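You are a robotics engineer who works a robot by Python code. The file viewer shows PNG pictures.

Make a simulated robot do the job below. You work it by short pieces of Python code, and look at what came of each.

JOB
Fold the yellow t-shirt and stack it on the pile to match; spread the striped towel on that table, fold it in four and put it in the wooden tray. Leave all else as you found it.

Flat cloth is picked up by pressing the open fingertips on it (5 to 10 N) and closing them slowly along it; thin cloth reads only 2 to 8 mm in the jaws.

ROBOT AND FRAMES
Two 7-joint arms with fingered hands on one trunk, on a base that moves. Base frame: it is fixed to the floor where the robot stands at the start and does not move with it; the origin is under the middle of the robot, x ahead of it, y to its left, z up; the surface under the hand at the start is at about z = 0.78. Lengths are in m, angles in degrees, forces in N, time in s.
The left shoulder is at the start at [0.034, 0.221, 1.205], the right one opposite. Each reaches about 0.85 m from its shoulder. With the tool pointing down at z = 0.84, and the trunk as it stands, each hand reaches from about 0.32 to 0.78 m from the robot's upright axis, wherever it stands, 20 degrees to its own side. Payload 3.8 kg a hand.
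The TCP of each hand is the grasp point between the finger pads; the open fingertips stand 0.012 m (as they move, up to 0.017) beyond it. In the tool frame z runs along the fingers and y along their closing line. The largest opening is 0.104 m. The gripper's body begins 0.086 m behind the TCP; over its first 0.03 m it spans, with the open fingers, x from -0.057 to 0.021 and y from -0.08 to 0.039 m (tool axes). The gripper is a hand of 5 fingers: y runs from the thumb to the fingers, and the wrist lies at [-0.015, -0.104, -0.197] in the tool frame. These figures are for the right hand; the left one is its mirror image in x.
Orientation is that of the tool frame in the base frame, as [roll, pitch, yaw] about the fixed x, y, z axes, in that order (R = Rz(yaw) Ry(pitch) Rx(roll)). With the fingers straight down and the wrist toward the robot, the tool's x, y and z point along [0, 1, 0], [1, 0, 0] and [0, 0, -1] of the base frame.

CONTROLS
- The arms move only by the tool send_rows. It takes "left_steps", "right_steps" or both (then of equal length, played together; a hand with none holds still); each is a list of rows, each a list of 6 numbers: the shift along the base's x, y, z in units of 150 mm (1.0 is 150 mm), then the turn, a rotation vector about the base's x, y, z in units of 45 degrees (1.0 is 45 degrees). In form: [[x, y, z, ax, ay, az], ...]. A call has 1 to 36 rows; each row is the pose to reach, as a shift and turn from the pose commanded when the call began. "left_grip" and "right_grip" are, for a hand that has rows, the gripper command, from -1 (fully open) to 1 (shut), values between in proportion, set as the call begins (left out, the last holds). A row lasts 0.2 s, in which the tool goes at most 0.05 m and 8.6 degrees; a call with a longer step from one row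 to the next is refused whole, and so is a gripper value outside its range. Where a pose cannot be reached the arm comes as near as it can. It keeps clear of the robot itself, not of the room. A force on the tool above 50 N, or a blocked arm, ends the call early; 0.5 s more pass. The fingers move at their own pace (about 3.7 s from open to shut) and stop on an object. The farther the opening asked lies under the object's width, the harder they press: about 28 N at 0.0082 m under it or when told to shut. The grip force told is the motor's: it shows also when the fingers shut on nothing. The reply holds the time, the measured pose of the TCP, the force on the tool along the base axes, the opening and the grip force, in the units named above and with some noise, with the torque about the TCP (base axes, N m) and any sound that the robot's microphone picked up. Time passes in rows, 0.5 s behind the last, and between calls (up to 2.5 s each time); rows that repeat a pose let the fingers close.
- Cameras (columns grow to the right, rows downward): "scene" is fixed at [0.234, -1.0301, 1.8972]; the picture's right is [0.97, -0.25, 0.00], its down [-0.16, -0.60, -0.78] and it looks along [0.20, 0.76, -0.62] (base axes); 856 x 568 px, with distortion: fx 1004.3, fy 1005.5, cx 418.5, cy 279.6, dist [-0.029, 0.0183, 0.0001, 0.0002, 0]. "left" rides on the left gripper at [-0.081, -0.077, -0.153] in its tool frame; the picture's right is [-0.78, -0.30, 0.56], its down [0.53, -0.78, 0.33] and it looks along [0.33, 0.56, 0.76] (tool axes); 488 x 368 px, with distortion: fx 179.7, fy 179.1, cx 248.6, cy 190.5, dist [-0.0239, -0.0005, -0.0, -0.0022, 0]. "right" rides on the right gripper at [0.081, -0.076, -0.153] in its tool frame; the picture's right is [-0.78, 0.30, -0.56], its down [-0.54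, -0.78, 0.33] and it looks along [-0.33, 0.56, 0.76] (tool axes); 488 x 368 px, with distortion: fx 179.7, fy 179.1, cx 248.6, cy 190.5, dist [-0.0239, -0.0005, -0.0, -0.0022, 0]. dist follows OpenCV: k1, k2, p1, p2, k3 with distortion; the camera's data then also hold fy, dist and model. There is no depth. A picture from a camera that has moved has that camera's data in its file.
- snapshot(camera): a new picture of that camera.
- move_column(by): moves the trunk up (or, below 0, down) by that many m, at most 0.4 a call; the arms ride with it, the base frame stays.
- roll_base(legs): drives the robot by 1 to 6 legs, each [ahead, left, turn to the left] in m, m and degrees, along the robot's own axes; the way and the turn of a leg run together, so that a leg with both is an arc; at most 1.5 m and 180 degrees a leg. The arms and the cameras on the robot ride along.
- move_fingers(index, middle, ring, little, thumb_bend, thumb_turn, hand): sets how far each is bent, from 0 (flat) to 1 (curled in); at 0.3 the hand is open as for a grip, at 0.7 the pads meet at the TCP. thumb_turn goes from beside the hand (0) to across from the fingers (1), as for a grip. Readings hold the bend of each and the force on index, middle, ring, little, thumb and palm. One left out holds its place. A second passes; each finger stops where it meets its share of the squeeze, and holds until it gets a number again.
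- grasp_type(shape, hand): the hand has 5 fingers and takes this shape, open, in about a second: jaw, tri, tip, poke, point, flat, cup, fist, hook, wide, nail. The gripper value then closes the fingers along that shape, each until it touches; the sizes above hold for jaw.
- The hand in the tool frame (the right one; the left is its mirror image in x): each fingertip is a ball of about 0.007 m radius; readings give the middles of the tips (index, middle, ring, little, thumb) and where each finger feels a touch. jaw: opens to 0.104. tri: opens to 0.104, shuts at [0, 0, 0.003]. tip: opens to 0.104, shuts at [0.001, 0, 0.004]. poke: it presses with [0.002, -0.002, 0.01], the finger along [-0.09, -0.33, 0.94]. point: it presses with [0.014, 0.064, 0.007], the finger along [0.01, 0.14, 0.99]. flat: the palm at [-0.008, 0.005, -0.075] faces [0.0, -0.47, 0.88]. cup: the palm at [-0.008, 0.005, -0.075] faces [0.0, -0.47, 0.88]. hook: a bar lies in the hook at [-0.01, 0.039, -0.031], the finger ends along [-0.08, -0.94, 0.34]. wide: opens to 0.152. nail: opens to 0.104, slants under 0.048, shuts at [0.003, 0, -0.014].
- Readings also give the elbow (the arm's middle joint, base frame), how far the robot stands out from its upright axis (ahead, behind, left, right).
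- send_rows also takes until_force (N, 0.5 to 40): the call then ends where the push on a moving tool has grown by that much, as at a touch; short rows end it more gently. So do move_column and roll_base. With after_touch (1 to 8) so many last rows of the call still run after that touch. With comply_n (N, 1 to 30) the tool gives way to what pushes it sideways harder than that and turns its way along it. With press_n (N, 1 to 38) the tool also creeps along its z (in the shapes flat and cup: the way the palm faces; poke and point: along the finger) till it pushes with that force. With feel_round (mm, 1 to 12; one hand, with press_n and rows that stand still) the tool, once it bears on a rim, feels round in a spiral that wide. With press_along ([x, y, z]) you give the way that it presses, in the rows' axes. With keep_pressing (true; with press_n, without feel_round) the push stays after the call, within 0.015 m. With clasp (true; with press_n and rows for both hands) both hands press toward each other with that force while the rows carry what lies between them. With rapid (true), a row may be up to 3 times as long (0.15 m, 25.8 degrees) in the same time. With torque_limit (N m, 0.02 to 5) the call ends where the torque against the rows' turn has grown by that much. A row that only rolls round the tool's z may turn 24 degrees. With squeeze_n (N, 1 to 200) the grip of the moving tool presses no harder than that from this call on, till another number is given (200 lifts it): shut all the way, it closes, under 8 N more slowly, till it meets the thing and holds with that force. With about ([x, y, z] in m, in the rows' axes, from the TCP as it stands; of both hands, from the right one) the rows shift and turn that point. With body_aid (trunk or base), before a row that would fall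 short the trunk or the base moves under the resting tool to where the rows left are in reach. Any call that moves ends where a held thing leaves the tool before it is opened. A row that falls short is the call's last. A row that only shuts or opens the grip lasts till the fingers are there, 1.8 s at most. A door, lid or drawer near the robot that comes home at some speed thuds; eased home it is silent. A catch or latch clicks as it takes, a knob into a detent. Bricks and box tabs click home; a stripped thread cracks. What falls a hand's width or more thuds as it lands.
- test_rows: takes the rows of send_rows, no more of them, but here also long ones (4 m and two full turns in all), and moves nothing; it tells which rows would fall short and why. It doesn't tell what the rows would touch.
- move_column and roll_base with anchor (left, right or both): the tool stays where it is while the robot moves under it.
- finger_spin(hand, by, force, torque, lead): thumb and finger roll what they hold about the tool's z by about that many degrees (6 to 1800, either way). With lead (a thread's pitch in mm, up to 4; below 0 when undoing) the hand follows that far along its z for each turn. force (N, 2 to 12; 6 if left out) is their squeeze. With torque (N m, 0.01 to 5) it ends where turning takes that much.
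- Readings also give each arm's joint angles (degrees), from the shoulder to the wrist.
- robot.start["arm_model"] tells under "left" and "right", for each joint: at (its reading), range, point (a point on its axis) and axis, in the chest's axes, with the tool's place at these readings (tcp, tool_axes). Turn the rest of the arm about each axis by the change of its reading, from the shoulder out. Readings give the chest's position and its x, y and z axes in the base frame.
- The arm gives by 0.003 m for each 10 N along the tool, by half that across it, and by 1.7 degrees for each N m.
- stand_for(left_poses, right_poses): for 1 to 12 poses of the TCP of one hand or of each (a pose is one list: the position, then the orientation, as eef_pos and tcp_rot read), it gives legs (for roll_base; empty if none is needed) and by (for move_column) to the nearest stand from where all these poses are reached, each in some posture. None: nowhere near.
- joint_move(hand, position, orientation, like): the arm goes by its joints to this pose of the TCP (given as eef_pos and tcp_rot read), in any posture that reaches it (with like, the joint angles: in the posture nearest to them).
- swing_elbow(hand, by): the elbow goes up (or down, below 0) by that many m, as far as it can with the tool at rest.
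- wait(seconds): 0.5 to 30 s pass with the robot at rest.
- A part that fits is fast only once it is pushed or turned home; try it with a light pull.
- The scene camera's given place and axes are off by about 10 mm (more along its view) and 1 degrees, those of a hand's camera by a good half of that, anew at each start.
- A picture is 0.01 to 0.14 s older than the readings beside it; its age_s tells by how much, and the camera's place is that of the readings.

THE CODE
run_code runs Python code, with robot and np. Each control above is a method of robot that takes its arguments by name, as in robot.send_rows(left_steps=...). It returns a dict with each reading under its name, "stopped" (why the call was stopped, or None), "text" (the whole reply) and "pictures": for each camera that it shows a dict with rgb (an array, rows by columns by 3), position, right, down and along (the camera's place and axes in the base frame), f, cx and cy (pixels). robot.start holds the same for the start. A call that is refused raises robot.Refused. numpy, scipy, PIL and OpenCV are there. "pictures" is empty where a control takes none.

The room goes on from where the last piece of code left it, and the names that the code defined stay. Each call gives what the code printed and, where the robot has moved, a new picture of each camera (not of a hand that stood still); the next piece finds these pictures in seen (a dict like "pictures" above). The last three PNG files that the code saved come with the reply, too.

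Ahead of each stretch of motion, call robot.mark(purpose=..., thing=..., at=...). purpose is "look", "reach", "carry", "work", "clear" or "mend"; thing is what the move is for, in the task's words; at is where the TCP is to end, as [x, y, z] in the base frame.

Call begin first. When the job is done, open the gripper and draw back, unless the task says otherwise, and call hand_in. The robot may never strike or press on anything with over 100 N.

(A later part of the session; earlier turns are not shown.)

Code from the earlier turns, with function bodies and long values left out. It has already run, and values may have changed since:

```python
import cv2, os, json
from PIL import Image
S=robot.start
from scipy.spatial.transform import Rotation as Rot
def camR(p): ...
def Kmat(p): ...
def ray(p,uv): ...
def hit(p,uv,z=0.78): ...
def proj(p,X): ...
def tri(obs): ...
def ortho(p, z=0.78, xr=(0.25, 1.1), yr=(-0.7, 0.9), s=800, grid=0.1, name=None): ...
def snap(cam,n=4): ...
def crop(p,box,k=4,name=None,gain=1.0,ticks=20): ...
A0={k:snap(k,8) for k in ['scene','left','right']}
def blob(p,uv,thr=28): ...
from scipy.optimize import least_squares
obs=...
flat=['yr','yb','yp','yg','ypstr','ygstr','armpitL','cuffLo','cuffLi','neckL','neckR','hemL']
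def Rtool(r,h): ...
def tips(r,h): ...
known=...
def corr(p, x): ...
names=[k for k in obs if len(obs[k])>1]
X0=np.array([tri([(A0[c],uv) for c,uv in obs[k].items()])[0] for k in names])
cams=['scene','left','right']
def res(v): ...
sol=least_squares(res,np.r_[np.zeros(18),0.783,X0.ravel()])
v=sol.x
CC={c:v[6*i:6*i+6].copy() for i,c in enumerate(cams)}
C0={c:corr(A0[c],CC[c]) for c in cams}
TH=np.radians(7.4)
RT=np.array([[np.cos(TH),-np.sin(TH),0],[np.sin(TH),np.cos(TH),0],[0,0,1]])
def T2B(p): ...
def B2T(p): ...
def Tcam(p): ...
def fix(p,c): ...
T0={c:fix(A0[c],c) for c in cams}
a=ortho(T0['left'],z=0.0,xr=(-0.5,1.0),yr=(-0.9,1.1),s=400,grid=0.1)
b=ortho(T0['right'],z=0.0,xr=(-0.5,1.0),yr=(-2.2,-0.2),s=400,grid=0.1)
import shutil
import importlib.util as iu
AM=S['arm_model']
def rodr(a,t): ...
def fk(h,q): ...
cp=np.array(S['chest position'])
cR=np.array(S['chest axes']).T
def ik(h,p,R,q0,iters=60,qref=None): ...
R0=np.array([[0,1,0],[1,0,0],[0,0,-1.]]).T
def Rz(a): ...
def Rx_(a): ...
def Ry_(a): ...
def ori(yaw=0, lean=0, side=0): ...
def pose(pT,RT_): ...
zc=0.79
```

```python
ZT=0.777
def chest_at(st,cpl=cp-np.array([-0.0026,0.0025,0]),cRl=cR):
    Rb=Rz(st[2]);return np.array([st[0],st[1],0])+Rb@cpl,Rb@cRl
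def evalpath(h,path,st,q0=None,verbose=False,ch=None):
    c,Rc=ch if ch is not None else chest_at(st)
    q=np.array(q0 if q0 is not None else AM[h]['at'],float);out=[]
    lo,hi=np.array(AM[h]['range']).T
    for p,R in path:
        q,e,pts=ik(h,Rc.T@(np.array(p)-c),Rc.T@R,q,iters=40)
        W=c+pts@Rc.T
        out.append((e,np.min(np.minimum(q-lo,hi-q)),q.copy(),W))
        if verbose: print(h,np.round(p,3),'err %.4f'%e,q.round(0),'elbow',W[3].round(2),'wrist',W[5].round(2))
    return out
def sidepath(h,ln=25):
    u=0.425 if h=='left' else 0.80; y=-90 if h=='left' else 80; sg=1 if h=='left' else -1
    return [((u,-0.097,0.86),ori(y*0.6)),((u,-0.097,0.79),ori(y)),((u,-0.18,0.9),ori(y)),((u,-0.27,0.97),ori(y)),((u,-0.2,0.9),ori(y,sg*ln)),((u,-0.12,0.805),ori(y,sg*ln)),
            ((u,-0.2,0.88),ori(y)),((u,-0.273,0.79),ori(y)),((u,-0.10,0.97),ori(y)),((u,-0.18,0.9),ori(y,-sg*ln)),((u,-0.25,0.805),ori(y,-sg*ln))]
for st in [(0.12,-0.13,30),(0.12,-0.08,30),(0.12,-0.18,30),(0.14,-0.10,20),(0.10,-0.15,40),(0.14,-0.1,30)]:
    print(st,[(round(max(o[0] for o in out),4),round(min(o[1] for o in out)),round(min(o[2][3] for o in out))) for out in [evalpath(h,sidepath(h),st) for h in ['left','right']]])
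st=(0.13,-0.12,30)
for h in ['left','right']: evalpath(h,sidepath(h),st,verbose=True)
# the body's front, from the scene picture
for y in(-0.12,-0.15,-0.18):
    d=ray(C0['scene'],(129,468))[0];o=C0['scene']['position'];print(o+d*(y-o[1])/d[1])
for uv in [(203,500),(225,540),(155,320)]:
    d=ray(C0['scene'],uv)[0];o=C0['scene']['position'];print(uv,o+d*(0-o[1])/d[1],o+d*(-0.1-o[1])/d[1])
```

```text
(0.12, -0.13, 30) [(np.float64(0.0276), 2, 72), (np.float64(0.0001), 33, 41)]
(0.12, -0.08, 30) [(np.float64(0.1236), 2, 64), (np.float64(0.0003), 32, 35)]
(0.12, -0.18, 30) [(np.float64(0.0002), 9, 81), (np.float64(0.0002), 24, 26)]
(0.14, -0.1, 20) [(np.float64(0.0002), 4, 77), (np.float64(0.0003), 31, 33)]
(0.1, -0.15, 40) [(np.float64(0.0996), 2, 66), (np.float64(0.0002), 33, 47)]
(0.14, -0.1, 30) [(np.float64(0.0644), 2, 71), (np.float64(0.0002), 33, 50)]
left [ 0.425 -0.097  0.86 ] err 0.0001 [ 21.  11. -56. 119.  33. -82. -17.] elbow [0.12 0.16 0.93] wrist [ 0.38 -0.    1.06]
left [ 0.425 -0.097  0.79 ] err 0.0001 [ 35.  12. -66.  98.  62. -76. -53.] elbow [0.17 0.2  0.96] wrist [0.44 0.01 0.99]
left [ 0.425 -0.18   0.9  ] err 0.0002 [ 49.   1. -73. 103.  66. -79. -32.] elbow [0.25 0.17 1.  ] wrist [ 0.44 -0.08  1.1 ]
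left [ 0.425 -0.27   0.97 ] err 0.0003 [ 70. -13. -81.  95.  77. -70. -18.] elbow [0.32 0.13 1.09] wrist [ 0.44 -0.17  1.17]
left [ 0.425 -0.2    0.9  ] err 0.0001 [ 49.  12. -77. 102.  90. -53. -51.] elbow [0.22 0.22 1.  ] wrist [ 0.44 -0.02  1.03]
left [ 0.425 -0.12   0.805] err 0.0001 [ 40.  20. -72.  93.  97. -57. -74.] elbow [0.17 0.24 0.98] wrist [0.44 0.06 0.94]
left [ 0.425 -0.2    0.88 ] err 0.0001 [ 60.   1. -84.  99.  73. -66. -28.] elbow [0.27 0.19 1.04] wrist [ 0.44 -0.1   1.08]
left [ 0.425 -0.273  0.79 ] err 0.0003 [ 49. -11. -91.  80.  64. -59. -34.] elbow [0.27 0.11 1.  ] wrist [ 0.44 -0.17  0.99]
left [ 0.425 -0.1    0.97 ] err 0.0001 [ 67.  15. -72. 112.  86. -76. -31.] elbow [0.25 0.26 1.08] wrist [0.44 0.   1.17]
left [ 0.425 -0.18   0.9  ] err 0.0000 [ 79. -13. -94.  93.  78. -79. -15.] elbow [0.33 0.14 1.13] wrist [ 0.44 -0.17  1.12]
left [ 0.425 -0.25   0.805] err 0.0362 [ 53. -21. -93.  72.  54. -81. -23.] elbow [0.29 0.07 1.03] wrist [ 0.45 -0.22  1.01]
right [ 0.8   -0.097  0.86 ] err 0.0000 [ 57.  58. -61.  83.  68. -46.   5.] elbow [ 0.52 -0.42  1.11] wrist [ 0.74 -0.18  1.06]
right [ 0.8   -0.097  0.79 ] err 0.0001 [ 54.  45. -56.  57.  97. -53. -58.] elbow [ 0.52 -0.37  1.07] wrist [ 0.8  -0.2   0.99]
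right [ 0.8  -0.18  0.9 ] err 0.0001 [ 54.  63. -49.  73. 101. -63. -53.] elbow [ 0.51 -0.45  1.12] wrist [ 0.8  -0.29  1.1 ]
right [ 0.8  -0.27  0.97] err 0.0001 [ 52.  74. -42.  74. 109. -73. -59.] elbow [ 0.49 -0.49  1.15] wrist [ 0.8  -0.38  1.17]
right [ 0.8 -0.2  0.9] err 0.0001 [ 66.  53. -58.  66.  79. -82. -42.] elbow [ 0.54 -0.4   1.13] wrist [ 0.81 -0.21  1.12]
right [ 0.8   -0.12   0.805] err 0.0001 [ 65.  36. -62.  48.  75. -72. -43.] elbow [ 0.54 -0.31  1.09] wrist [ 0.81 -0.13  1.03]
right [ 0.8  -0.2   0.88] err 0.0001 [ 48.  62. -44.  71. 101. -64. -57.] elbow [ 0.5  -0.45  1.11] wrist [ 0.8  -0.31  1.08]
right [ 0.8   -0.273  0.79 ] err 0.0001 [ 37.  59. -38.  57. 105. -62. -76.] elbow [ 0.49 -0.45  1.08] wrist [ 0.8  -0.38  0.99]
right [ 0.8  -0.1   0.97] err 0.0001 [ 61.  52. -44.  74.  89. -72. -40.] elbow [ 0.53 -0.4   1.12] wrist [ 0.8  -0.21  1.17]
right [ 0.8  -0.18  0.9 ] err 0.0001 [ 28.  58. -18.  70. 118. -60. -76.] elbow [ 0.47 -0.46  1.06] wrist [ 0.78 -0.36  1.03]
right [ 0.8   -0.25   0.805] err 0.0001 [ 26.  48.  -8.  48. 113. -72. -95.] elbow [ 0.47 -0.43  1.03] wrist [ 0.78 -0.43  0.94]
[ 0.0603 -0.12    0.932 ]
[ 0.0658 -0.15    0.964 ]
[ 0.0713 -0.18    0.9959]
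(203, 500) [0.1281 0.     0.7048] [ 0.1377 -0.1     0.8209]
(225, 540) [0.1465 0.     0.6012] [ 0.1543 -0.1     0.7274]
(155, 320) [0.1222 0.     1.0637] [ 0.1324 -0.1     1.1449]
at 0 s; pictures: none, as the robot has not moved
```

```python
for st in [(0.13,-0.16,22),(0.13,-0.14,20),(0.13,-0.18,25),(0.14,-0.16,20),(0.14,-0.2,25),(0.14,-0.14,15)]:
    print(st,[(round(float(max(o[0] for o in out)),4),round(min(o[1] for o in out)),round(min(o[2][3] for o in out))) for out in [evalpath(h,sidepath(h),st) for h in ['left','right']]])
from scipy.interpolate import PchipInterpolator, CubicSpline
from scipy.spatial.transform import RotationSpline, Slerp
LAST=[S]
def cur(h,r=None):
    r=r or LAST[0]
    return B2T(r[h+'_eef_pos']),RT.T@Rtool(r,h)
def rep(r,hands=('left','right')):
    if r.get('left_eef_pos') is not None: LAST[0]=r
    print('t',r.get('time_s'),'stopped:',r.get('stopped'))
    for h in hands:
        p,R=cur(h,r)
        print(f" {h}: pT {p.round(4)} zaxis {R[:,2].round(2)} yaxis {R[:,1].round(2)} F {B2T(r[h+'_contact_force']).round(1)} open {r[h+'_opening']} gf {r[h+'_grip_force']} ff {r[h+'_finger forces']}\n    q {r[h+'_joint angles']} elbowT {B2T(r[h+'_elbow']).round(3)}")
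    extra=[l for l in r['text'].split('\n') if not any(l.startswith(k) for k in ['time_s','left_','right_','trunk travel','stands out','chest','robot x'])]
    if extra: print(' |'.join(extra))
    return r
def plan(way,v=0.16,w=32,ease=True,start=None,smooth=True,n=None):
    """way: {hand:[(pT,RT),...]} with equally many waypoints; gives dense poses per 0.2 s row, eased in and out"""
    P={};Rs={}
    for h,wp in way.items():
        p0,R0_=start[h] if start else cur(h)
        P[h]=np.array([p0]+[np.array(p,float) for p,_ in wp]);Rs[h]=Rot.from_matrix(np.array([R0_]+[R for _,R in wp]))
    seg=np.max([np.maximum(np.linalg.norm(np.diff(P[h],axis=0),axis=1)/v,np.degrees((Rs[h][1:]*Rs[h][:-1].inv()).magnitude())/w) for h in way],axis=0)
    t=np.r_[0,np.cumsum(np.maximum(seg,1e-3))]
    f={h:(PchipInterpolator(t,P[h]) if smooth and len(t)>2 else (lambda x,h=h:np.array([np.interp(x,t,P[h][:,i]) for i in range(3)]).T)) for h in way}
    g={h:Slerp(t,Rs[h]) for h in way}
    N=n or max(2,int(np.ceil(t[-1]/0.2))+(2 if ease else 0))
    while True:
        wts=np.ones(N)
        if ease and N>=4: wts[0]=0.4;wts[1]=0.8;wts[-1]=0.35;wts[-2]=0.7
        s=np.minimum(np.cumsum(wts)/wts.sum()*t[-1],t[-1])
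        out={h:[(p,R) for p,R in zip(f[h](s),g[h](s).as_matrix())] for h in way}
        ok=True
        for h in way:
            pp=np.array([P[h][0]]+[p for p,_ in out[h]]);rr=Rot.from_matrix(np.array([Rs[h][0].as_matrix()]+[R for _,R in out[h]]))
            if np.linalg.norm(np.diff(pp,axis=0),axis=1).max()>0.048 or np.degrees((rr[1:]*rr[:-1].inv()).magnitude()).max()>8.3: ok=False
        if ok: return out
        N+=1
def torows(poses,h,start=None):
    p0,R0_=start[h] if start else cur(h)
    return [list(map(float,np.r_[T2B(p-p0)/0.15,T2B(np.degrees(Rot.from_matrix(R@R0_.T).as_rotvec()))/45])) for p,R in poses]
def gv(o): return float(np.clip(1-2*o/0.104,-1,1))
def test(pl):
    r=robot.test_rows(**{h+'_steps':torows(pl[h],h) for h in pl});print(r['text']);return r
def send(pl,hold=0,quiet=False,**kw):
    a={h+'_steps':torows(pl[h]+[pl[h][-1]]*hold,h) for h in pl}
    r=robot.send_rows(**a,**kw)
    if quiet: LAST[0]=r;return r
    return rep(r,tuple(pl))
def mark(purpose,thing,pT): robot.mark(purpose=purpose,thing=thing,at=[round(float(x),3) for x in T2B(pT)])
def standT(r=None):
    x,y,a=(r or LAST[0])['robot x, y, heading'];p=B2T([x,y,0]);return p[0],p[1],a-np.degrees(TH)
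def leg_to(st,frm=None):
    u,v_,a=frm or standT();d=Rz(-a)@np.array([st[0]-u,st[1]-v_,0]);return [float(d[0]),float(d[1]),float(st[2]-a)]
def chestT(r=None):
    r=r or LAST[0];return B2T(r['chest position']),RT.T@np.array(r['chest axes']).T
print(standT(),leg_to((0.135,-0.165,21)))
```

```text
(0.13, -0.16, 22) [(0.0003, 13, 85), (0.0059, 9, 11)]
(0.13, -0.14, 20) [(0.0002, 11, 83), (0.0064, 9, 11)]
(0.13, -0.18, 25) [(0.0003, 14, 87), (0.0032, 9, 11)]
(0.14, -0.16, 20) [(0.0002, 14, 89), (0.0049, 9, 11)]
(0.14, -0.2, 25) [(0.0002, 17, 92), (0.0025, 9, 11)]
(0.14, -0.14, 15) [(0.0002, 12, 88), (1.0987, 2, 4)]
(np.float64(-0.002256356030752128), np.float64(0.002814046457059389), np.float64(-7.400000000000001)) [0.1577268803570151, -0.14873833625523894, 28.400000000000002]
at 0 s; pictures: none, as the robot has not moved
```

```python
st=(0.14,-0.18,27)
print(st,[(round(float(max(o[0] for o in out)),4),round(min(o[1] for o in out)),round(min(o[2][3] for o in out))) for out in [evalpath(h,sidepath(h),st) for h in ['left','right']]])
# an arc that ends at the stand
def arc_leg(st,frm=None):
    a,l,t=leg_to(st,frm);th=np.radians(t)
    if abs(th)<1e-3: return [a,l,t]
    M=np.array([[np.sin(th),-(1-np.cos(th))],[1-np.cos(th),np.sin(th)]])/th
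    x=np.linalg.solve(M,[a,l]);return [float(x[0]),float(x[1]),t]
lg=arc_leg(st);print(lg,leg_to(st))
mark('reach','yellow t-shirt',np.array([st[0],st[1],0])+Rz(st[2])@np.array([0.596,-0.066,0.995]))
r=rep(robot.roll_base(legs=[lg]))
print(standT(),r['stands out'],chestT())
```

```text
(0.14, -0.18, 27) [(0.0003, 13, 88), (0.0002, 31, 33)]
[0.11071934035140302, -0.20746178558288234, 34.4] [0.164617170117594, -0.16296942570809747, 34.4]
t 2.5 stopped: None
 left: pT [0.3511 0.2224 0.9207] zaxis [ 0. -0. -1.] yaxis [ 0.89  0.45 -0.  ] F [-0.  -0.2  0. ] open 0.1036 gf 0.0 ff [0.1, 0.0, 0.0, 0.0, 0.0, 0.0]
    q [-10.3, 25.5, 10.7, 143.0, 24.4, -90.3, 13.9] elbowT [-0.023  0.127  0.945]
 right: pT [0.7005 0.0286 0.9947] zaxis [-0. -0. -1.] yaxis [ 0.89  0.45 -0.01] F [-0.2  0.1  0. ] open 0.1036 gf 0.1 ff [0.1, 0.0, 0.0, 0.2, 0.1, 0.1]
    q [73.3, 27.2, -64.2, 91.0, 40.2, -83.9, 54.4] elbowT [ 0.552 -0.346  1.117]
(np.float64(0.1418812306611577), np.float64(-0.18168691858820038), np.float64(26.899999999999995)) [0.67, 0.39, 0.42, 0.41] (array([ 0.1379, -0.1864,  1.2083]), array([[ 0.8879, -0.4538,  0.0753],
       [ 0.4522,  0.8911,  0.0374],
       [-0.0841,  0.0008,  0.9965]]))
at 2 s; pictures: scene, right, left
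```

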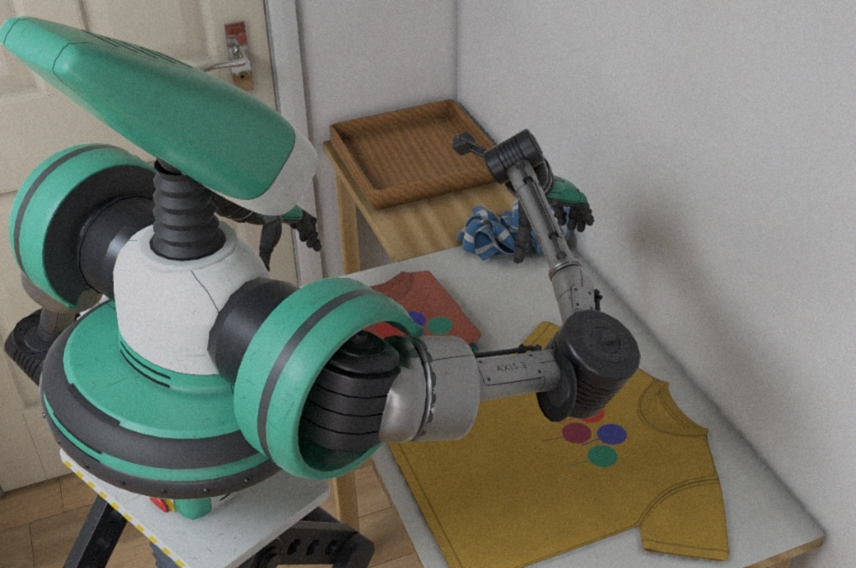

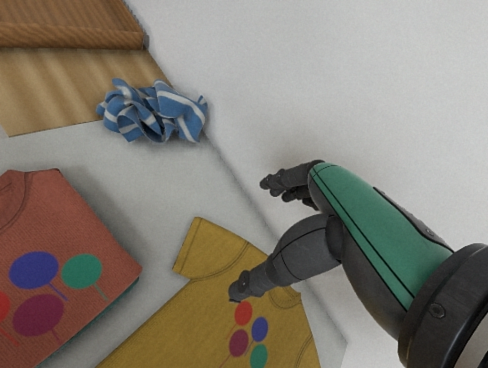

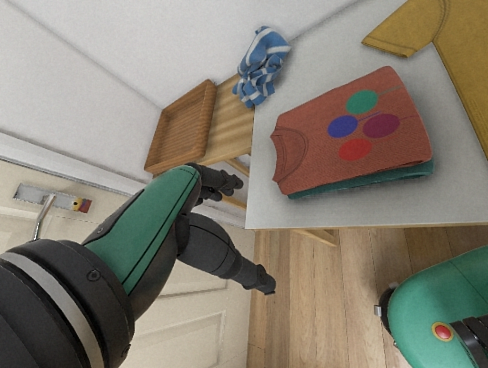

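```python
A1={k:snap(k,6) for k in cams}
T1={c:fix(A1[c],c) for c in cams}
a=ortho(T1['left'],z=0.779,xr=(0.3,0.95),yr=(-0.3,0.9),s=1100,grid=0.05,name='c1.png')
b=ortho(T1['right'],z=0.779,xr=(0.3,0.95),yr=(-0.5,0.7),s=1100,grid=0.05,name='c2.png')
crop(A1['right'],(60,50,300,300),5,'c3.png',1.3)
VL=-0.185+0.088
wayA={'left':[((0.40,0.07,0.91),ori(-20)),((0.425,VL+0.015,0.85),ori(-78)),((0.425,VL,0.812),ori(-90))],
      'right':[((0.75,-0.03,0.93),ori(48)),((0.795,VL+0.005,0.85),ori(76,0,0)),((0.80,VL,0.812),ori(80,0,0))]}
pl=plan(wayA,v=0.16,w=36);print(len(pl['left']));test(pl)
```

```text
19
every row is in reach
left fingertips at the last pose, as now bent (base frame): [[0.435, -0.1, 0.809], [0.452, -0.098, 0.808], [0.469, -0.097, 0.812], [0.483, -0.092, 0.831], [0.426, 0.017, 0.81]]
right fingertips at the last pose, as now bent (base frame): [[0.801, 0.065, 0.81], [0.818, 0.065, 0.809], [0.835, 0.065, 0.813], [0.85, 0.062, 0.832], [0.802, -0.052, 0.811]]
at 2 s; pictures: scene, c1.png, c2.png, c3.png
```

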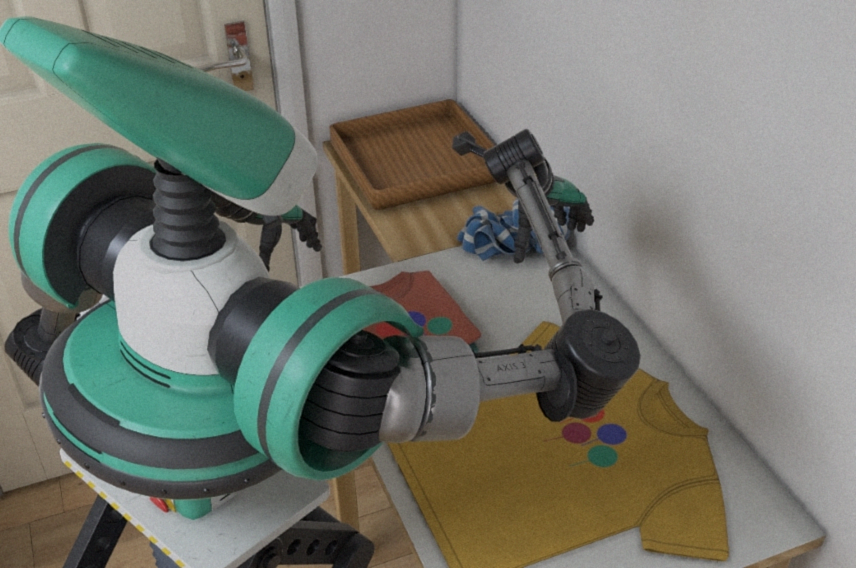

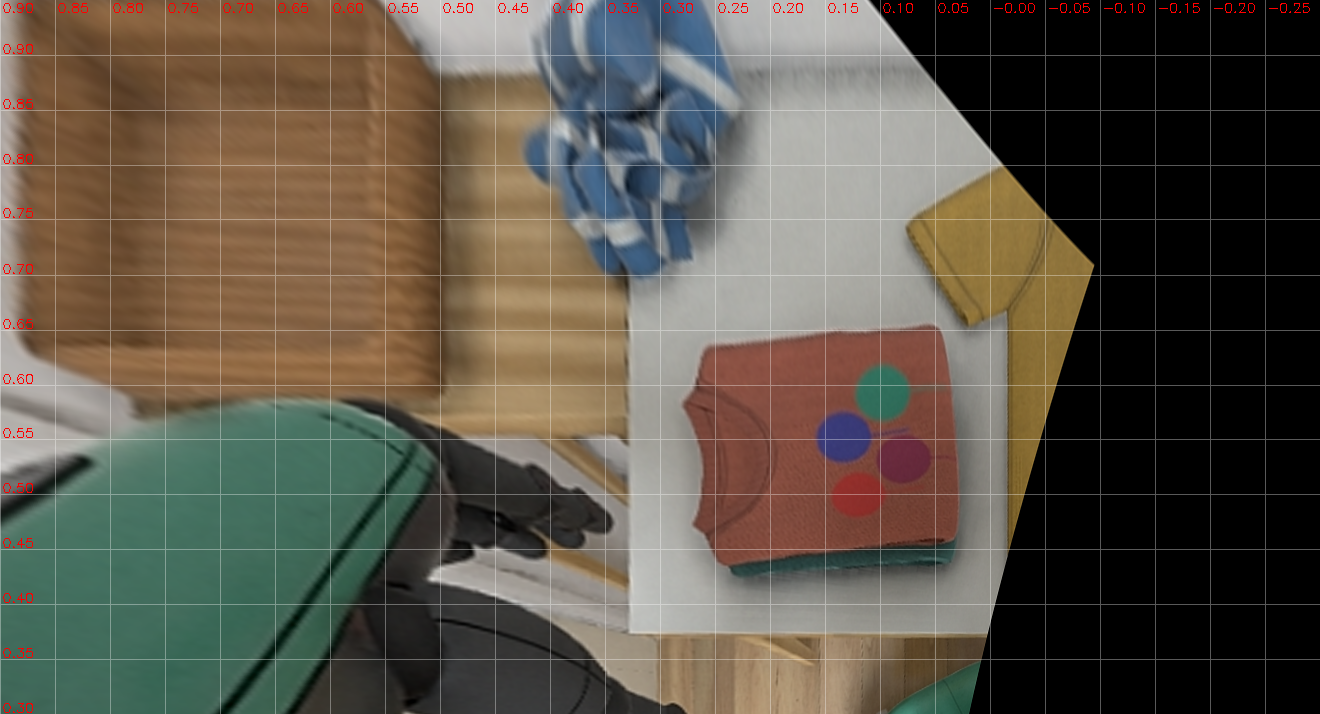

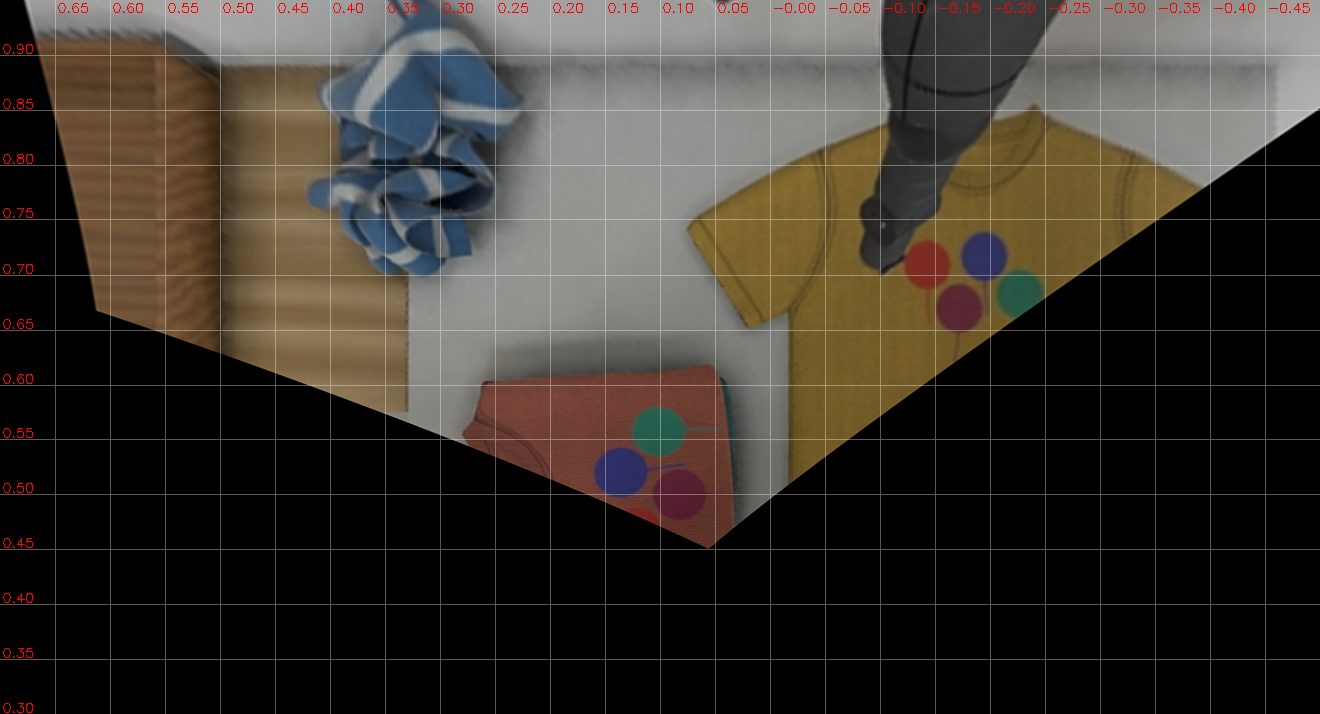

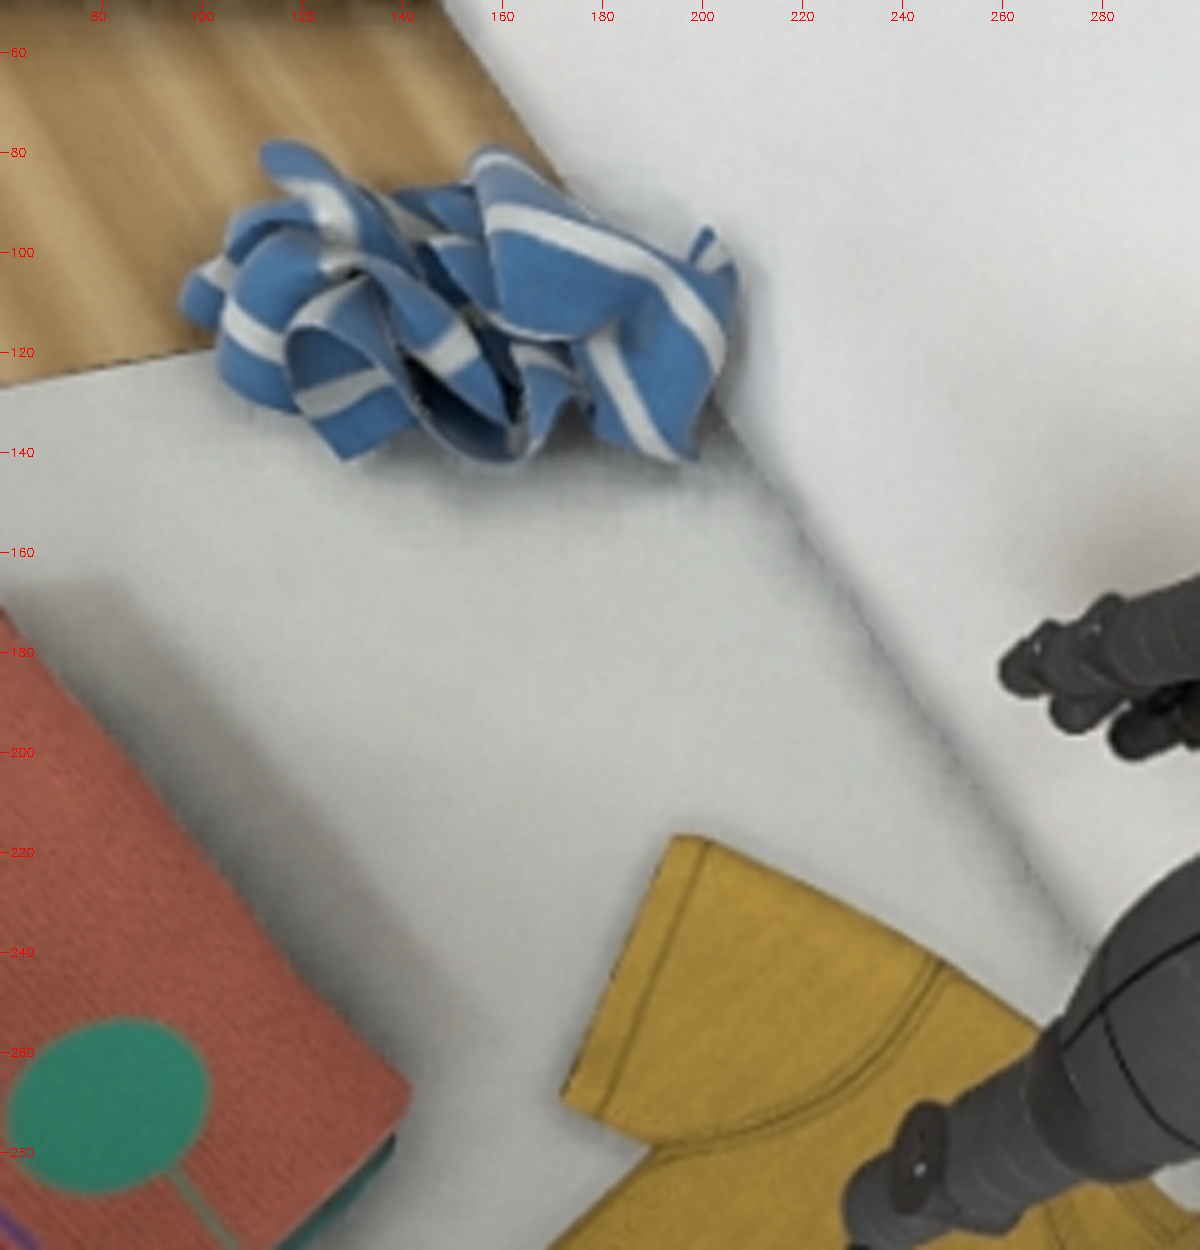

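```python
mark('reach','yellow t-shirt',(0.80,VL,0.812))
r=send(pl,left_grip=gv(0.06),right_grip=gv(0.06))
print(r['left_fingertips'],r['right_fingertips'])
```

```text
t 6.7 stopped: None
 left: pT [ 0.4241 -0.0968  0.8124] zaxis [-0.  0. -1.] yaxis [-0. -1. -0.] F [-0.3 -0.1  0. ] open 0.061 gf 0.0 ff [0.1, 0.1, 0.0, 0.1, 0.1, 0.0]
    q [23.9, 16.5, -47.8, 107.2, 58.9, -89.0, -59.4] elbowT [0.145 0.136 0.941]
 right: pT [ 0.7986 -0.0965  0.8122] zaxis [-0.  0. -1.] yaxis [ 0.18  0.98 -0.  ] F [0.1 0.2 0.1] open 0.061 gf 0.0 ff [0.0, 0.0, 0.1, 0.1, 0.1, 0.0]
    q [59.3, 33.3, -55.6, 53.1, 87.2, -55.7, -50.3] elbowT [ 0.531 -0.39   1.069]
left joints allow a turn about the tool's z of: [160.0, -90.0] |right joints allow a turn about the tool's z of: [140.0, -20.0]
[[-0.0056, 0.0373, 0.0042], [0.0104, 0.0364, 0.0039], [0.0267, 0.0387, -0.0001], [0.0432, 0.0385, -0.0126], [0.0002, -0.0382, 0.003]] [[0.0057, 0.0372, 0.0037], [-0.0118, 0.0372, 0.0039], [-0.0265, 0.0376, -0.0003], [-0.0433, 0.0391, -0.0125], [-0.0004, -0.0379, 0.0034]]
at 7 s; pictures: scene, right, left
```

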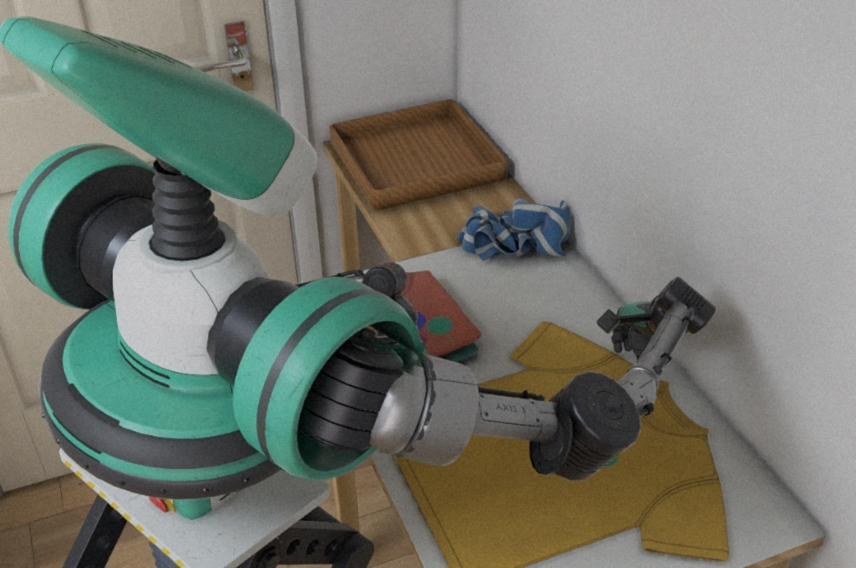

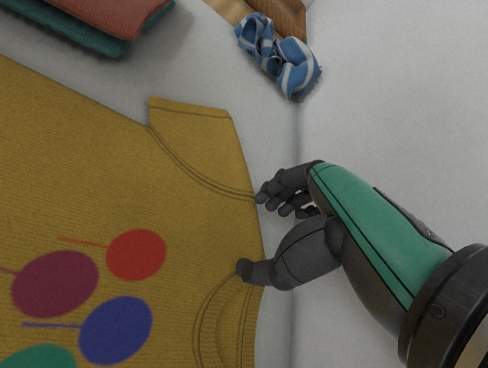

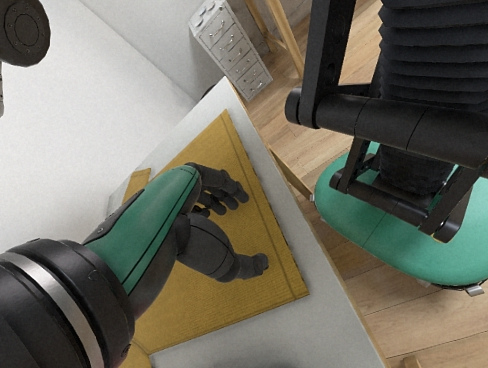

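```python
def look(n=4):
    A={k:snap(k,n) for k in cams};return A,{c:fix(A[c],c) for c in cams}
def tipsT(h,r=None): return B2T(tips(r or LAST[0],h))
def drawpts(im,pts,xr,yr,s,col=(255,0,255)):
    for p in pts: cv2.circle(im,(int((yr[1]-p[1])*s),int((xr[1]-p[0])*s)),5,col,1)
    return im
A2,T2=look()
crop(A2['left'],(170,80,330,320),5,'c1.png',1.5)
xr,yr,s=(0.35,0.6),(-0.4,0.05),2400
a=drawpts(ortho(T2['left'],z=0.779,xr=xr,yr=yr,s=s,grid=0.05),tipsT('left'),xr,yr,s)
xr=(0.6,0.92);yr=(-0.33,0.12)
b=drawpts(ortho(T2['right'],z=0.779,xr=xr,yr=yr,s=s,grid=0.05),tipsT('right'),xr,yr,s)
w_=min(a.shape[1],b.shape[1]);Image.fromarray(np.vstack([b[:,:w_],a[:,:w_]])).save('c2.png')
crop(A2['right'],(130,80,330,368),4,'c3.png',1.6)
```

```text
at 7 s; pictures: c1.png, c2.png, c3.png
```

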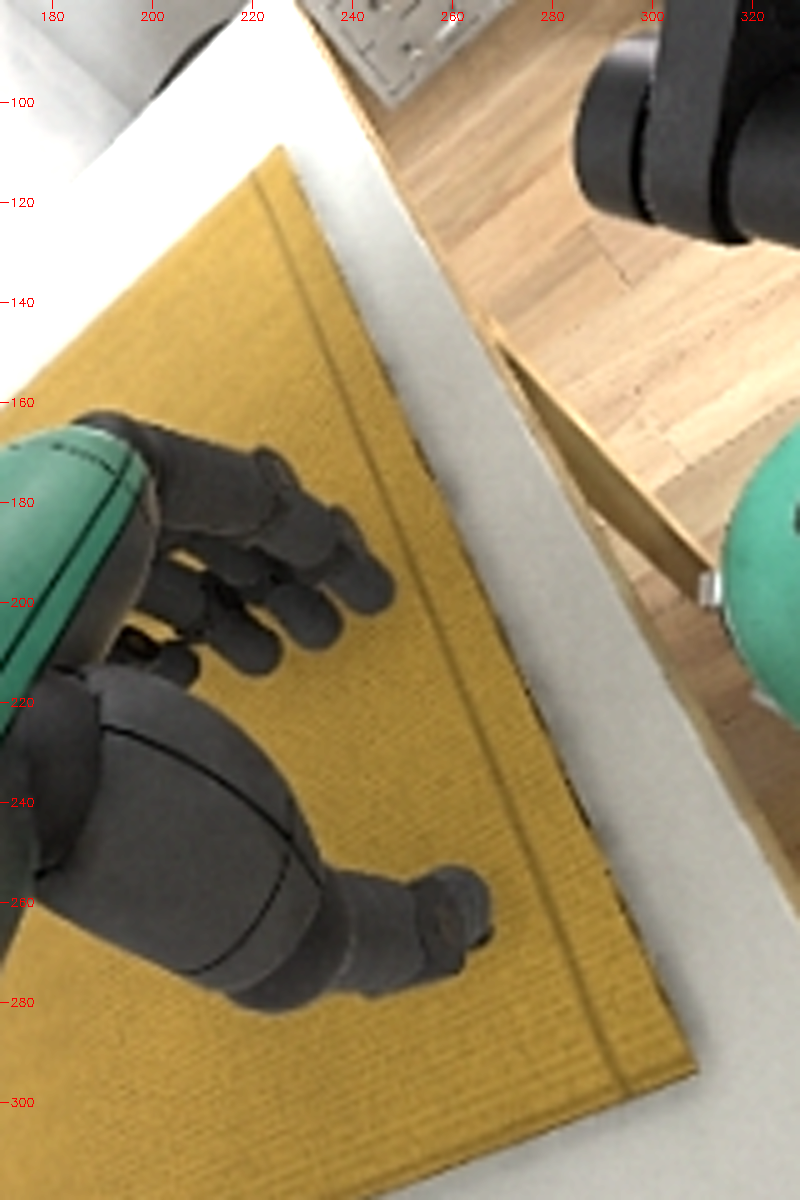

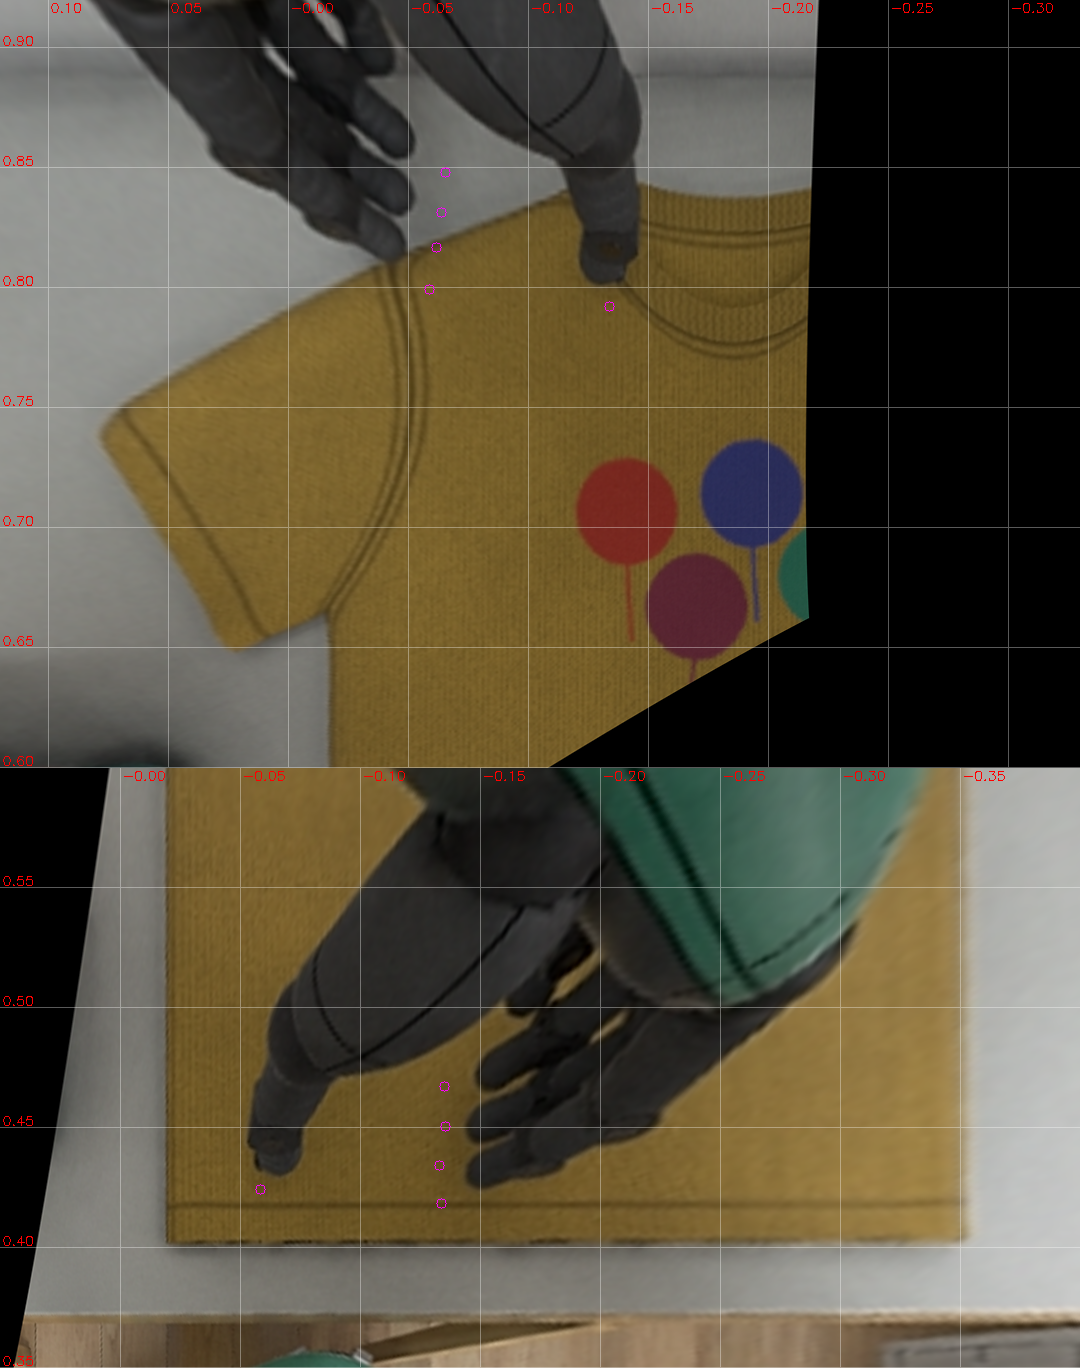

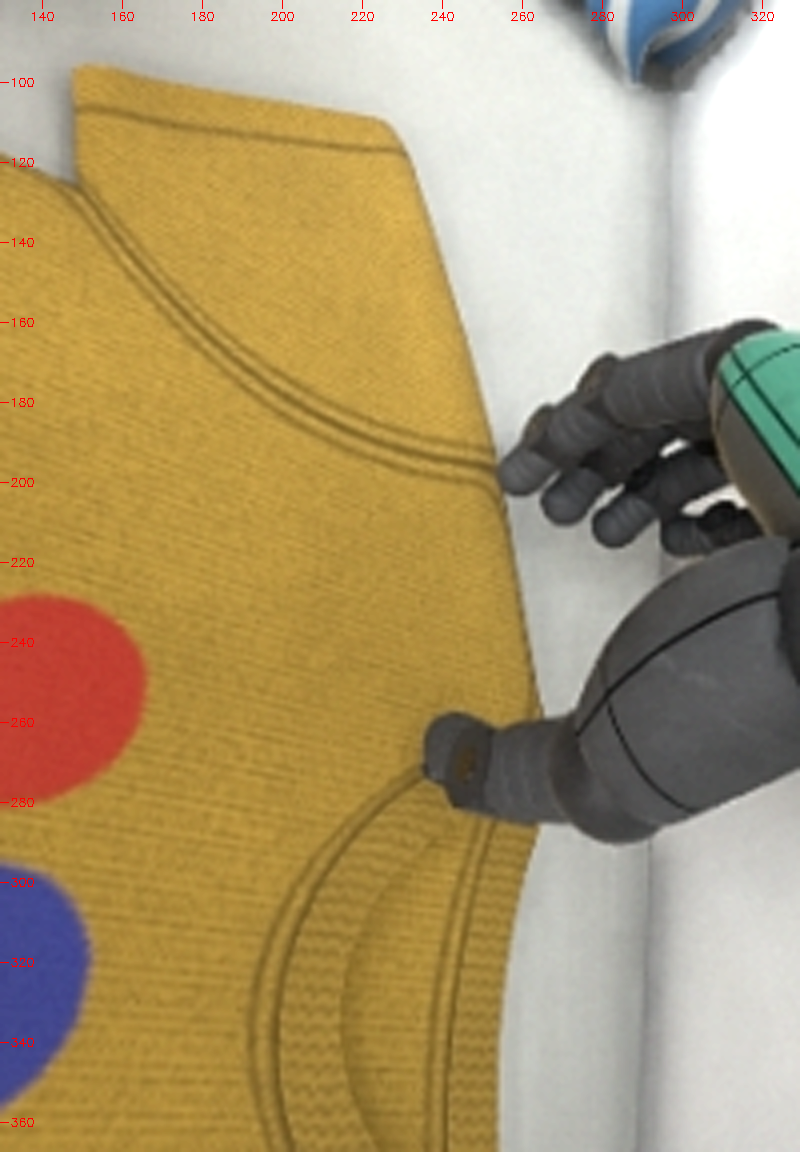

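```python
mark('reach','yellow t-shirt',(0.791,VL,0.79))
pl=plan({'left':[((0.424,VL,0.799),ori(-90))],'right':[((0.791,VL,0.799),ori(80))]},n=2)
r=send(pl,hold=6,press_n=7)
print(r['text'])
```

```text
t 8.9 stopped: None
 left: pT [ 0.4243 -0.0976  0.7922] zaxis [ 0.01 -0.01 -1.  ] yaxis [ 0.   -1.    0.01] F [-0.2  0.9  8. ] open 0.0596 gf 0.1 ff [0.1, 0.1, 0.0, 0.0, 0.0, 0.0]
    q [22.6, 16.8, -48.4, 104.9, 58.3, -85.9, -62.2] elbowT [0.137 0.134 0.939]
 right: pT [ 0.7911 -0.0971  0.7886] zaxis [ 0. -0. -1.] yaxis [ 0.17  0.98 -0.  ] F [-0.6 -0.7  6. ] open 0.0596 gf 0.1 ff [0.0, 0.1, 0.0, 0.0, 0.1, 0.1]
    q [57.0, 32.3, -55.3, 52.0, 87.0, -53.5, -52.2] elbowT [ 0.526 -0.388  1.059]
left joints allow a turn about the tool's z of: [150.0, -90.0] |right joints allow a turn about the tool's z of: [140.0, -20.0]
time_s: 8.9
left_eef_pos: [0.4333, -0.0421, 0.7922]
left_tcp_rot: [179.6, -0.5, 7.5]
left_contact_force: [-0.3, 0.9, 8.0]
left_mean force: [-0.07, 0.54, 6.64]
left_torque: [-0.12, -0.05, 0.02]
left_opening: 0.0596
left_grip_force: 0.1
left_shape: jaw
left_bend: [0.47, 0.47, 0.47, 0.47, 0.47, 1.0]
left_finger forces: [0.1, 0.1, 0.0, 0.0, 0.0, 0.0]
left_fingertips: [[-0.0056, 0.0373, 0.0042], [0.0104, 0.0364, 0.0039], [0.0267, 0.0387, -0.0001], [0.0432, 0.0385, -0.0126], [0.0002, -0.0382, 0.003]]
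left_joint angles: [22.6, 16.8, -48.4, 104.9, 58.3, -85.9, -62.2]
left_elbow: [0.1189, 0.1508, 0.939]
right_eef_pos: [0.797, 0.0056, 0.7886]
right_tcp_rot: [-180.0, 0.2, 177.4]
right_contact_force: [-0.5, -0.8, 6.0]
right_mean force: [-0.17, -0.48, 4.98]
right_torque: [-0.13, 0.05, -0.01]
right_opening: 0.0596
right_grip_force: 0.1
right_shape: jaw
right_bend: [0.47, 0.47, 0.47, 0.47, 0.47, 0.99]
right_finger forces: [0.0, 0.1, 0.0, 0.0, 0.1, 0.1]
right_fingertips: [[0.0061, 0.0375, 0.0029], [-0.0118, 0.0372, 0.0039], [-0.0265, 0.0376, -0.0003], [-0.0433, 0.0391, -0.0125], [0.0, -0.0386, 0.003]]
right_joint angles: [57.0, 32.3, -55.3, 52.0, 87.0, -53.5, -52.2]
right_elbow: [0.5718, -0.317, 1.0589]
left joints allow a turn about the tool's z of: [150.0, -90.0]
right joints allow a turn about the tool's z of: [140.0, -20.0]
trunk travel left (down, up): [-0.28, 0.177]
robot x, y, heading: [0.1638, -0.1618, 34.3]
stands out: [0.69, 0.39, 0.36, 0.43]
chest position: [0.1584, -0.1668, 1.2078]
chest axes: [[0.8226, 0.5626, -0.0826], [-0.5646, 0.8254, -0.0004], [0.0679, 0.0469, 0.9966]]
at 9 s; pictures: scene, right, left
```

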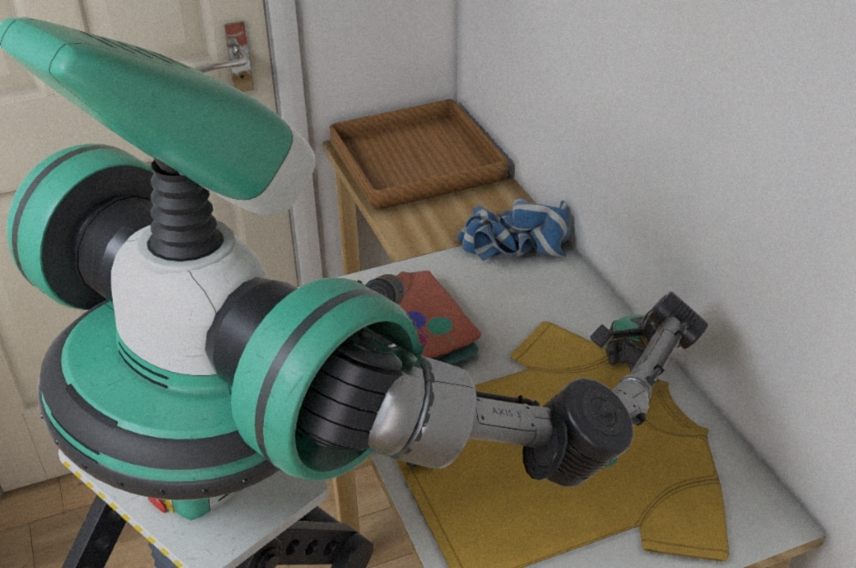

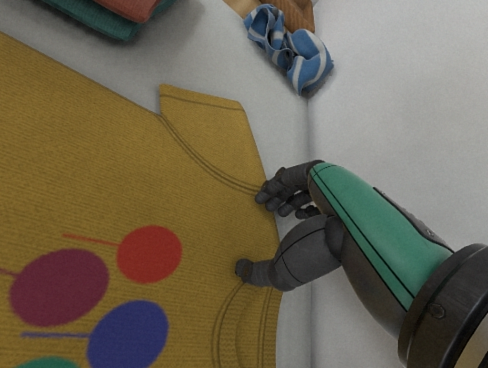

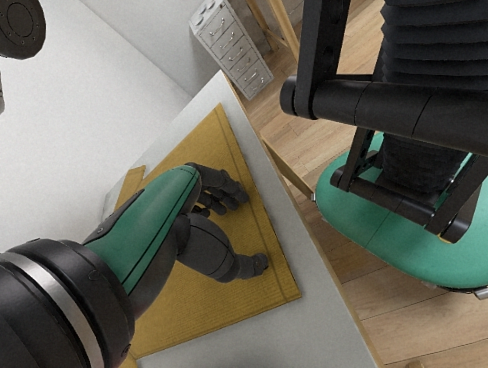

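```python
mark('work','yellow t-shirt',(0.791,VL,0.79))
Z=[[0,0,0,0,0,0]]
r=rep(robot.send_rows(left_steps=Z*11,right_steps=Z*11,left_grip=1,right_grip=1,press_n=7))
print(r['left_fingertips'],r['right_fingertips'],r['left_torque'],r['right_torque'])
A3,T3=look()
a=crop(A3['left'],(150,120,340,330),4,None,1.5);b=crop(A3['right'],(130,100,320,310),4,None,1.6)
Image.fromarray(np.hstack([a,b])).save('c1.png')
```

```text
t 14.2 stopped: None
 left: pT [ 0.4244 -0.0969  0.7929] zaxis [ 0.01 -0.   -1.  ] yaxis [ 0. -1.  0.] F [0.7 0.9 7.1] open 0.0 gf 28.1 ff [0.0, 0.0, 0.0, 0.0, 0.0, 0.0]
    q [22.8, 16.9, -48.5, 105.0, 58.2, -86.1, -62.1] elbowT [0.138 0.134 0.939]
 right: pT [ 0.7917 -0.0969  0.7895] zaxis [ 0.  0. -1.] yaxis [0.17 0.98 0.  ] F [-0.4 -0.9  7. ] open 0.0 gf 28.1 ff [0.0, 0.0, 0.1, 0.0, 0.1, 0.0]
    q [56.9, 32.4, -55.1, 52.0, 87.0, -53.5, -52.4] elbowT [ 0.526 -0.388  1.059]
left joints allow a turn about the tool's z of: [150.0, -90.0] |right joints allow a turn about the tool's z of: [140.0, -20.0]
[[-0.0055, 0.0043, 0.0046], [0.013, 0.0008, 0.0039], [0.028, -0.0014, 0.0009], [0.0431, 0.0015, -0.0121], [0.0011, -0.0101, 0.0033]] [[0.0071, 0.003, 0.0042], [-0.0073, 0.0033, 0.0054], [-0.0278, 0.001, 0.0009], [-0.0425, 0.0022, -0.0117], [0.0014, -0.0141, 0.0038]] [0.0, 0.0, -0.02] [-0.05, -0.01, 0.0]
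at 14 s; pictures: scene, right, left, c1.png
```

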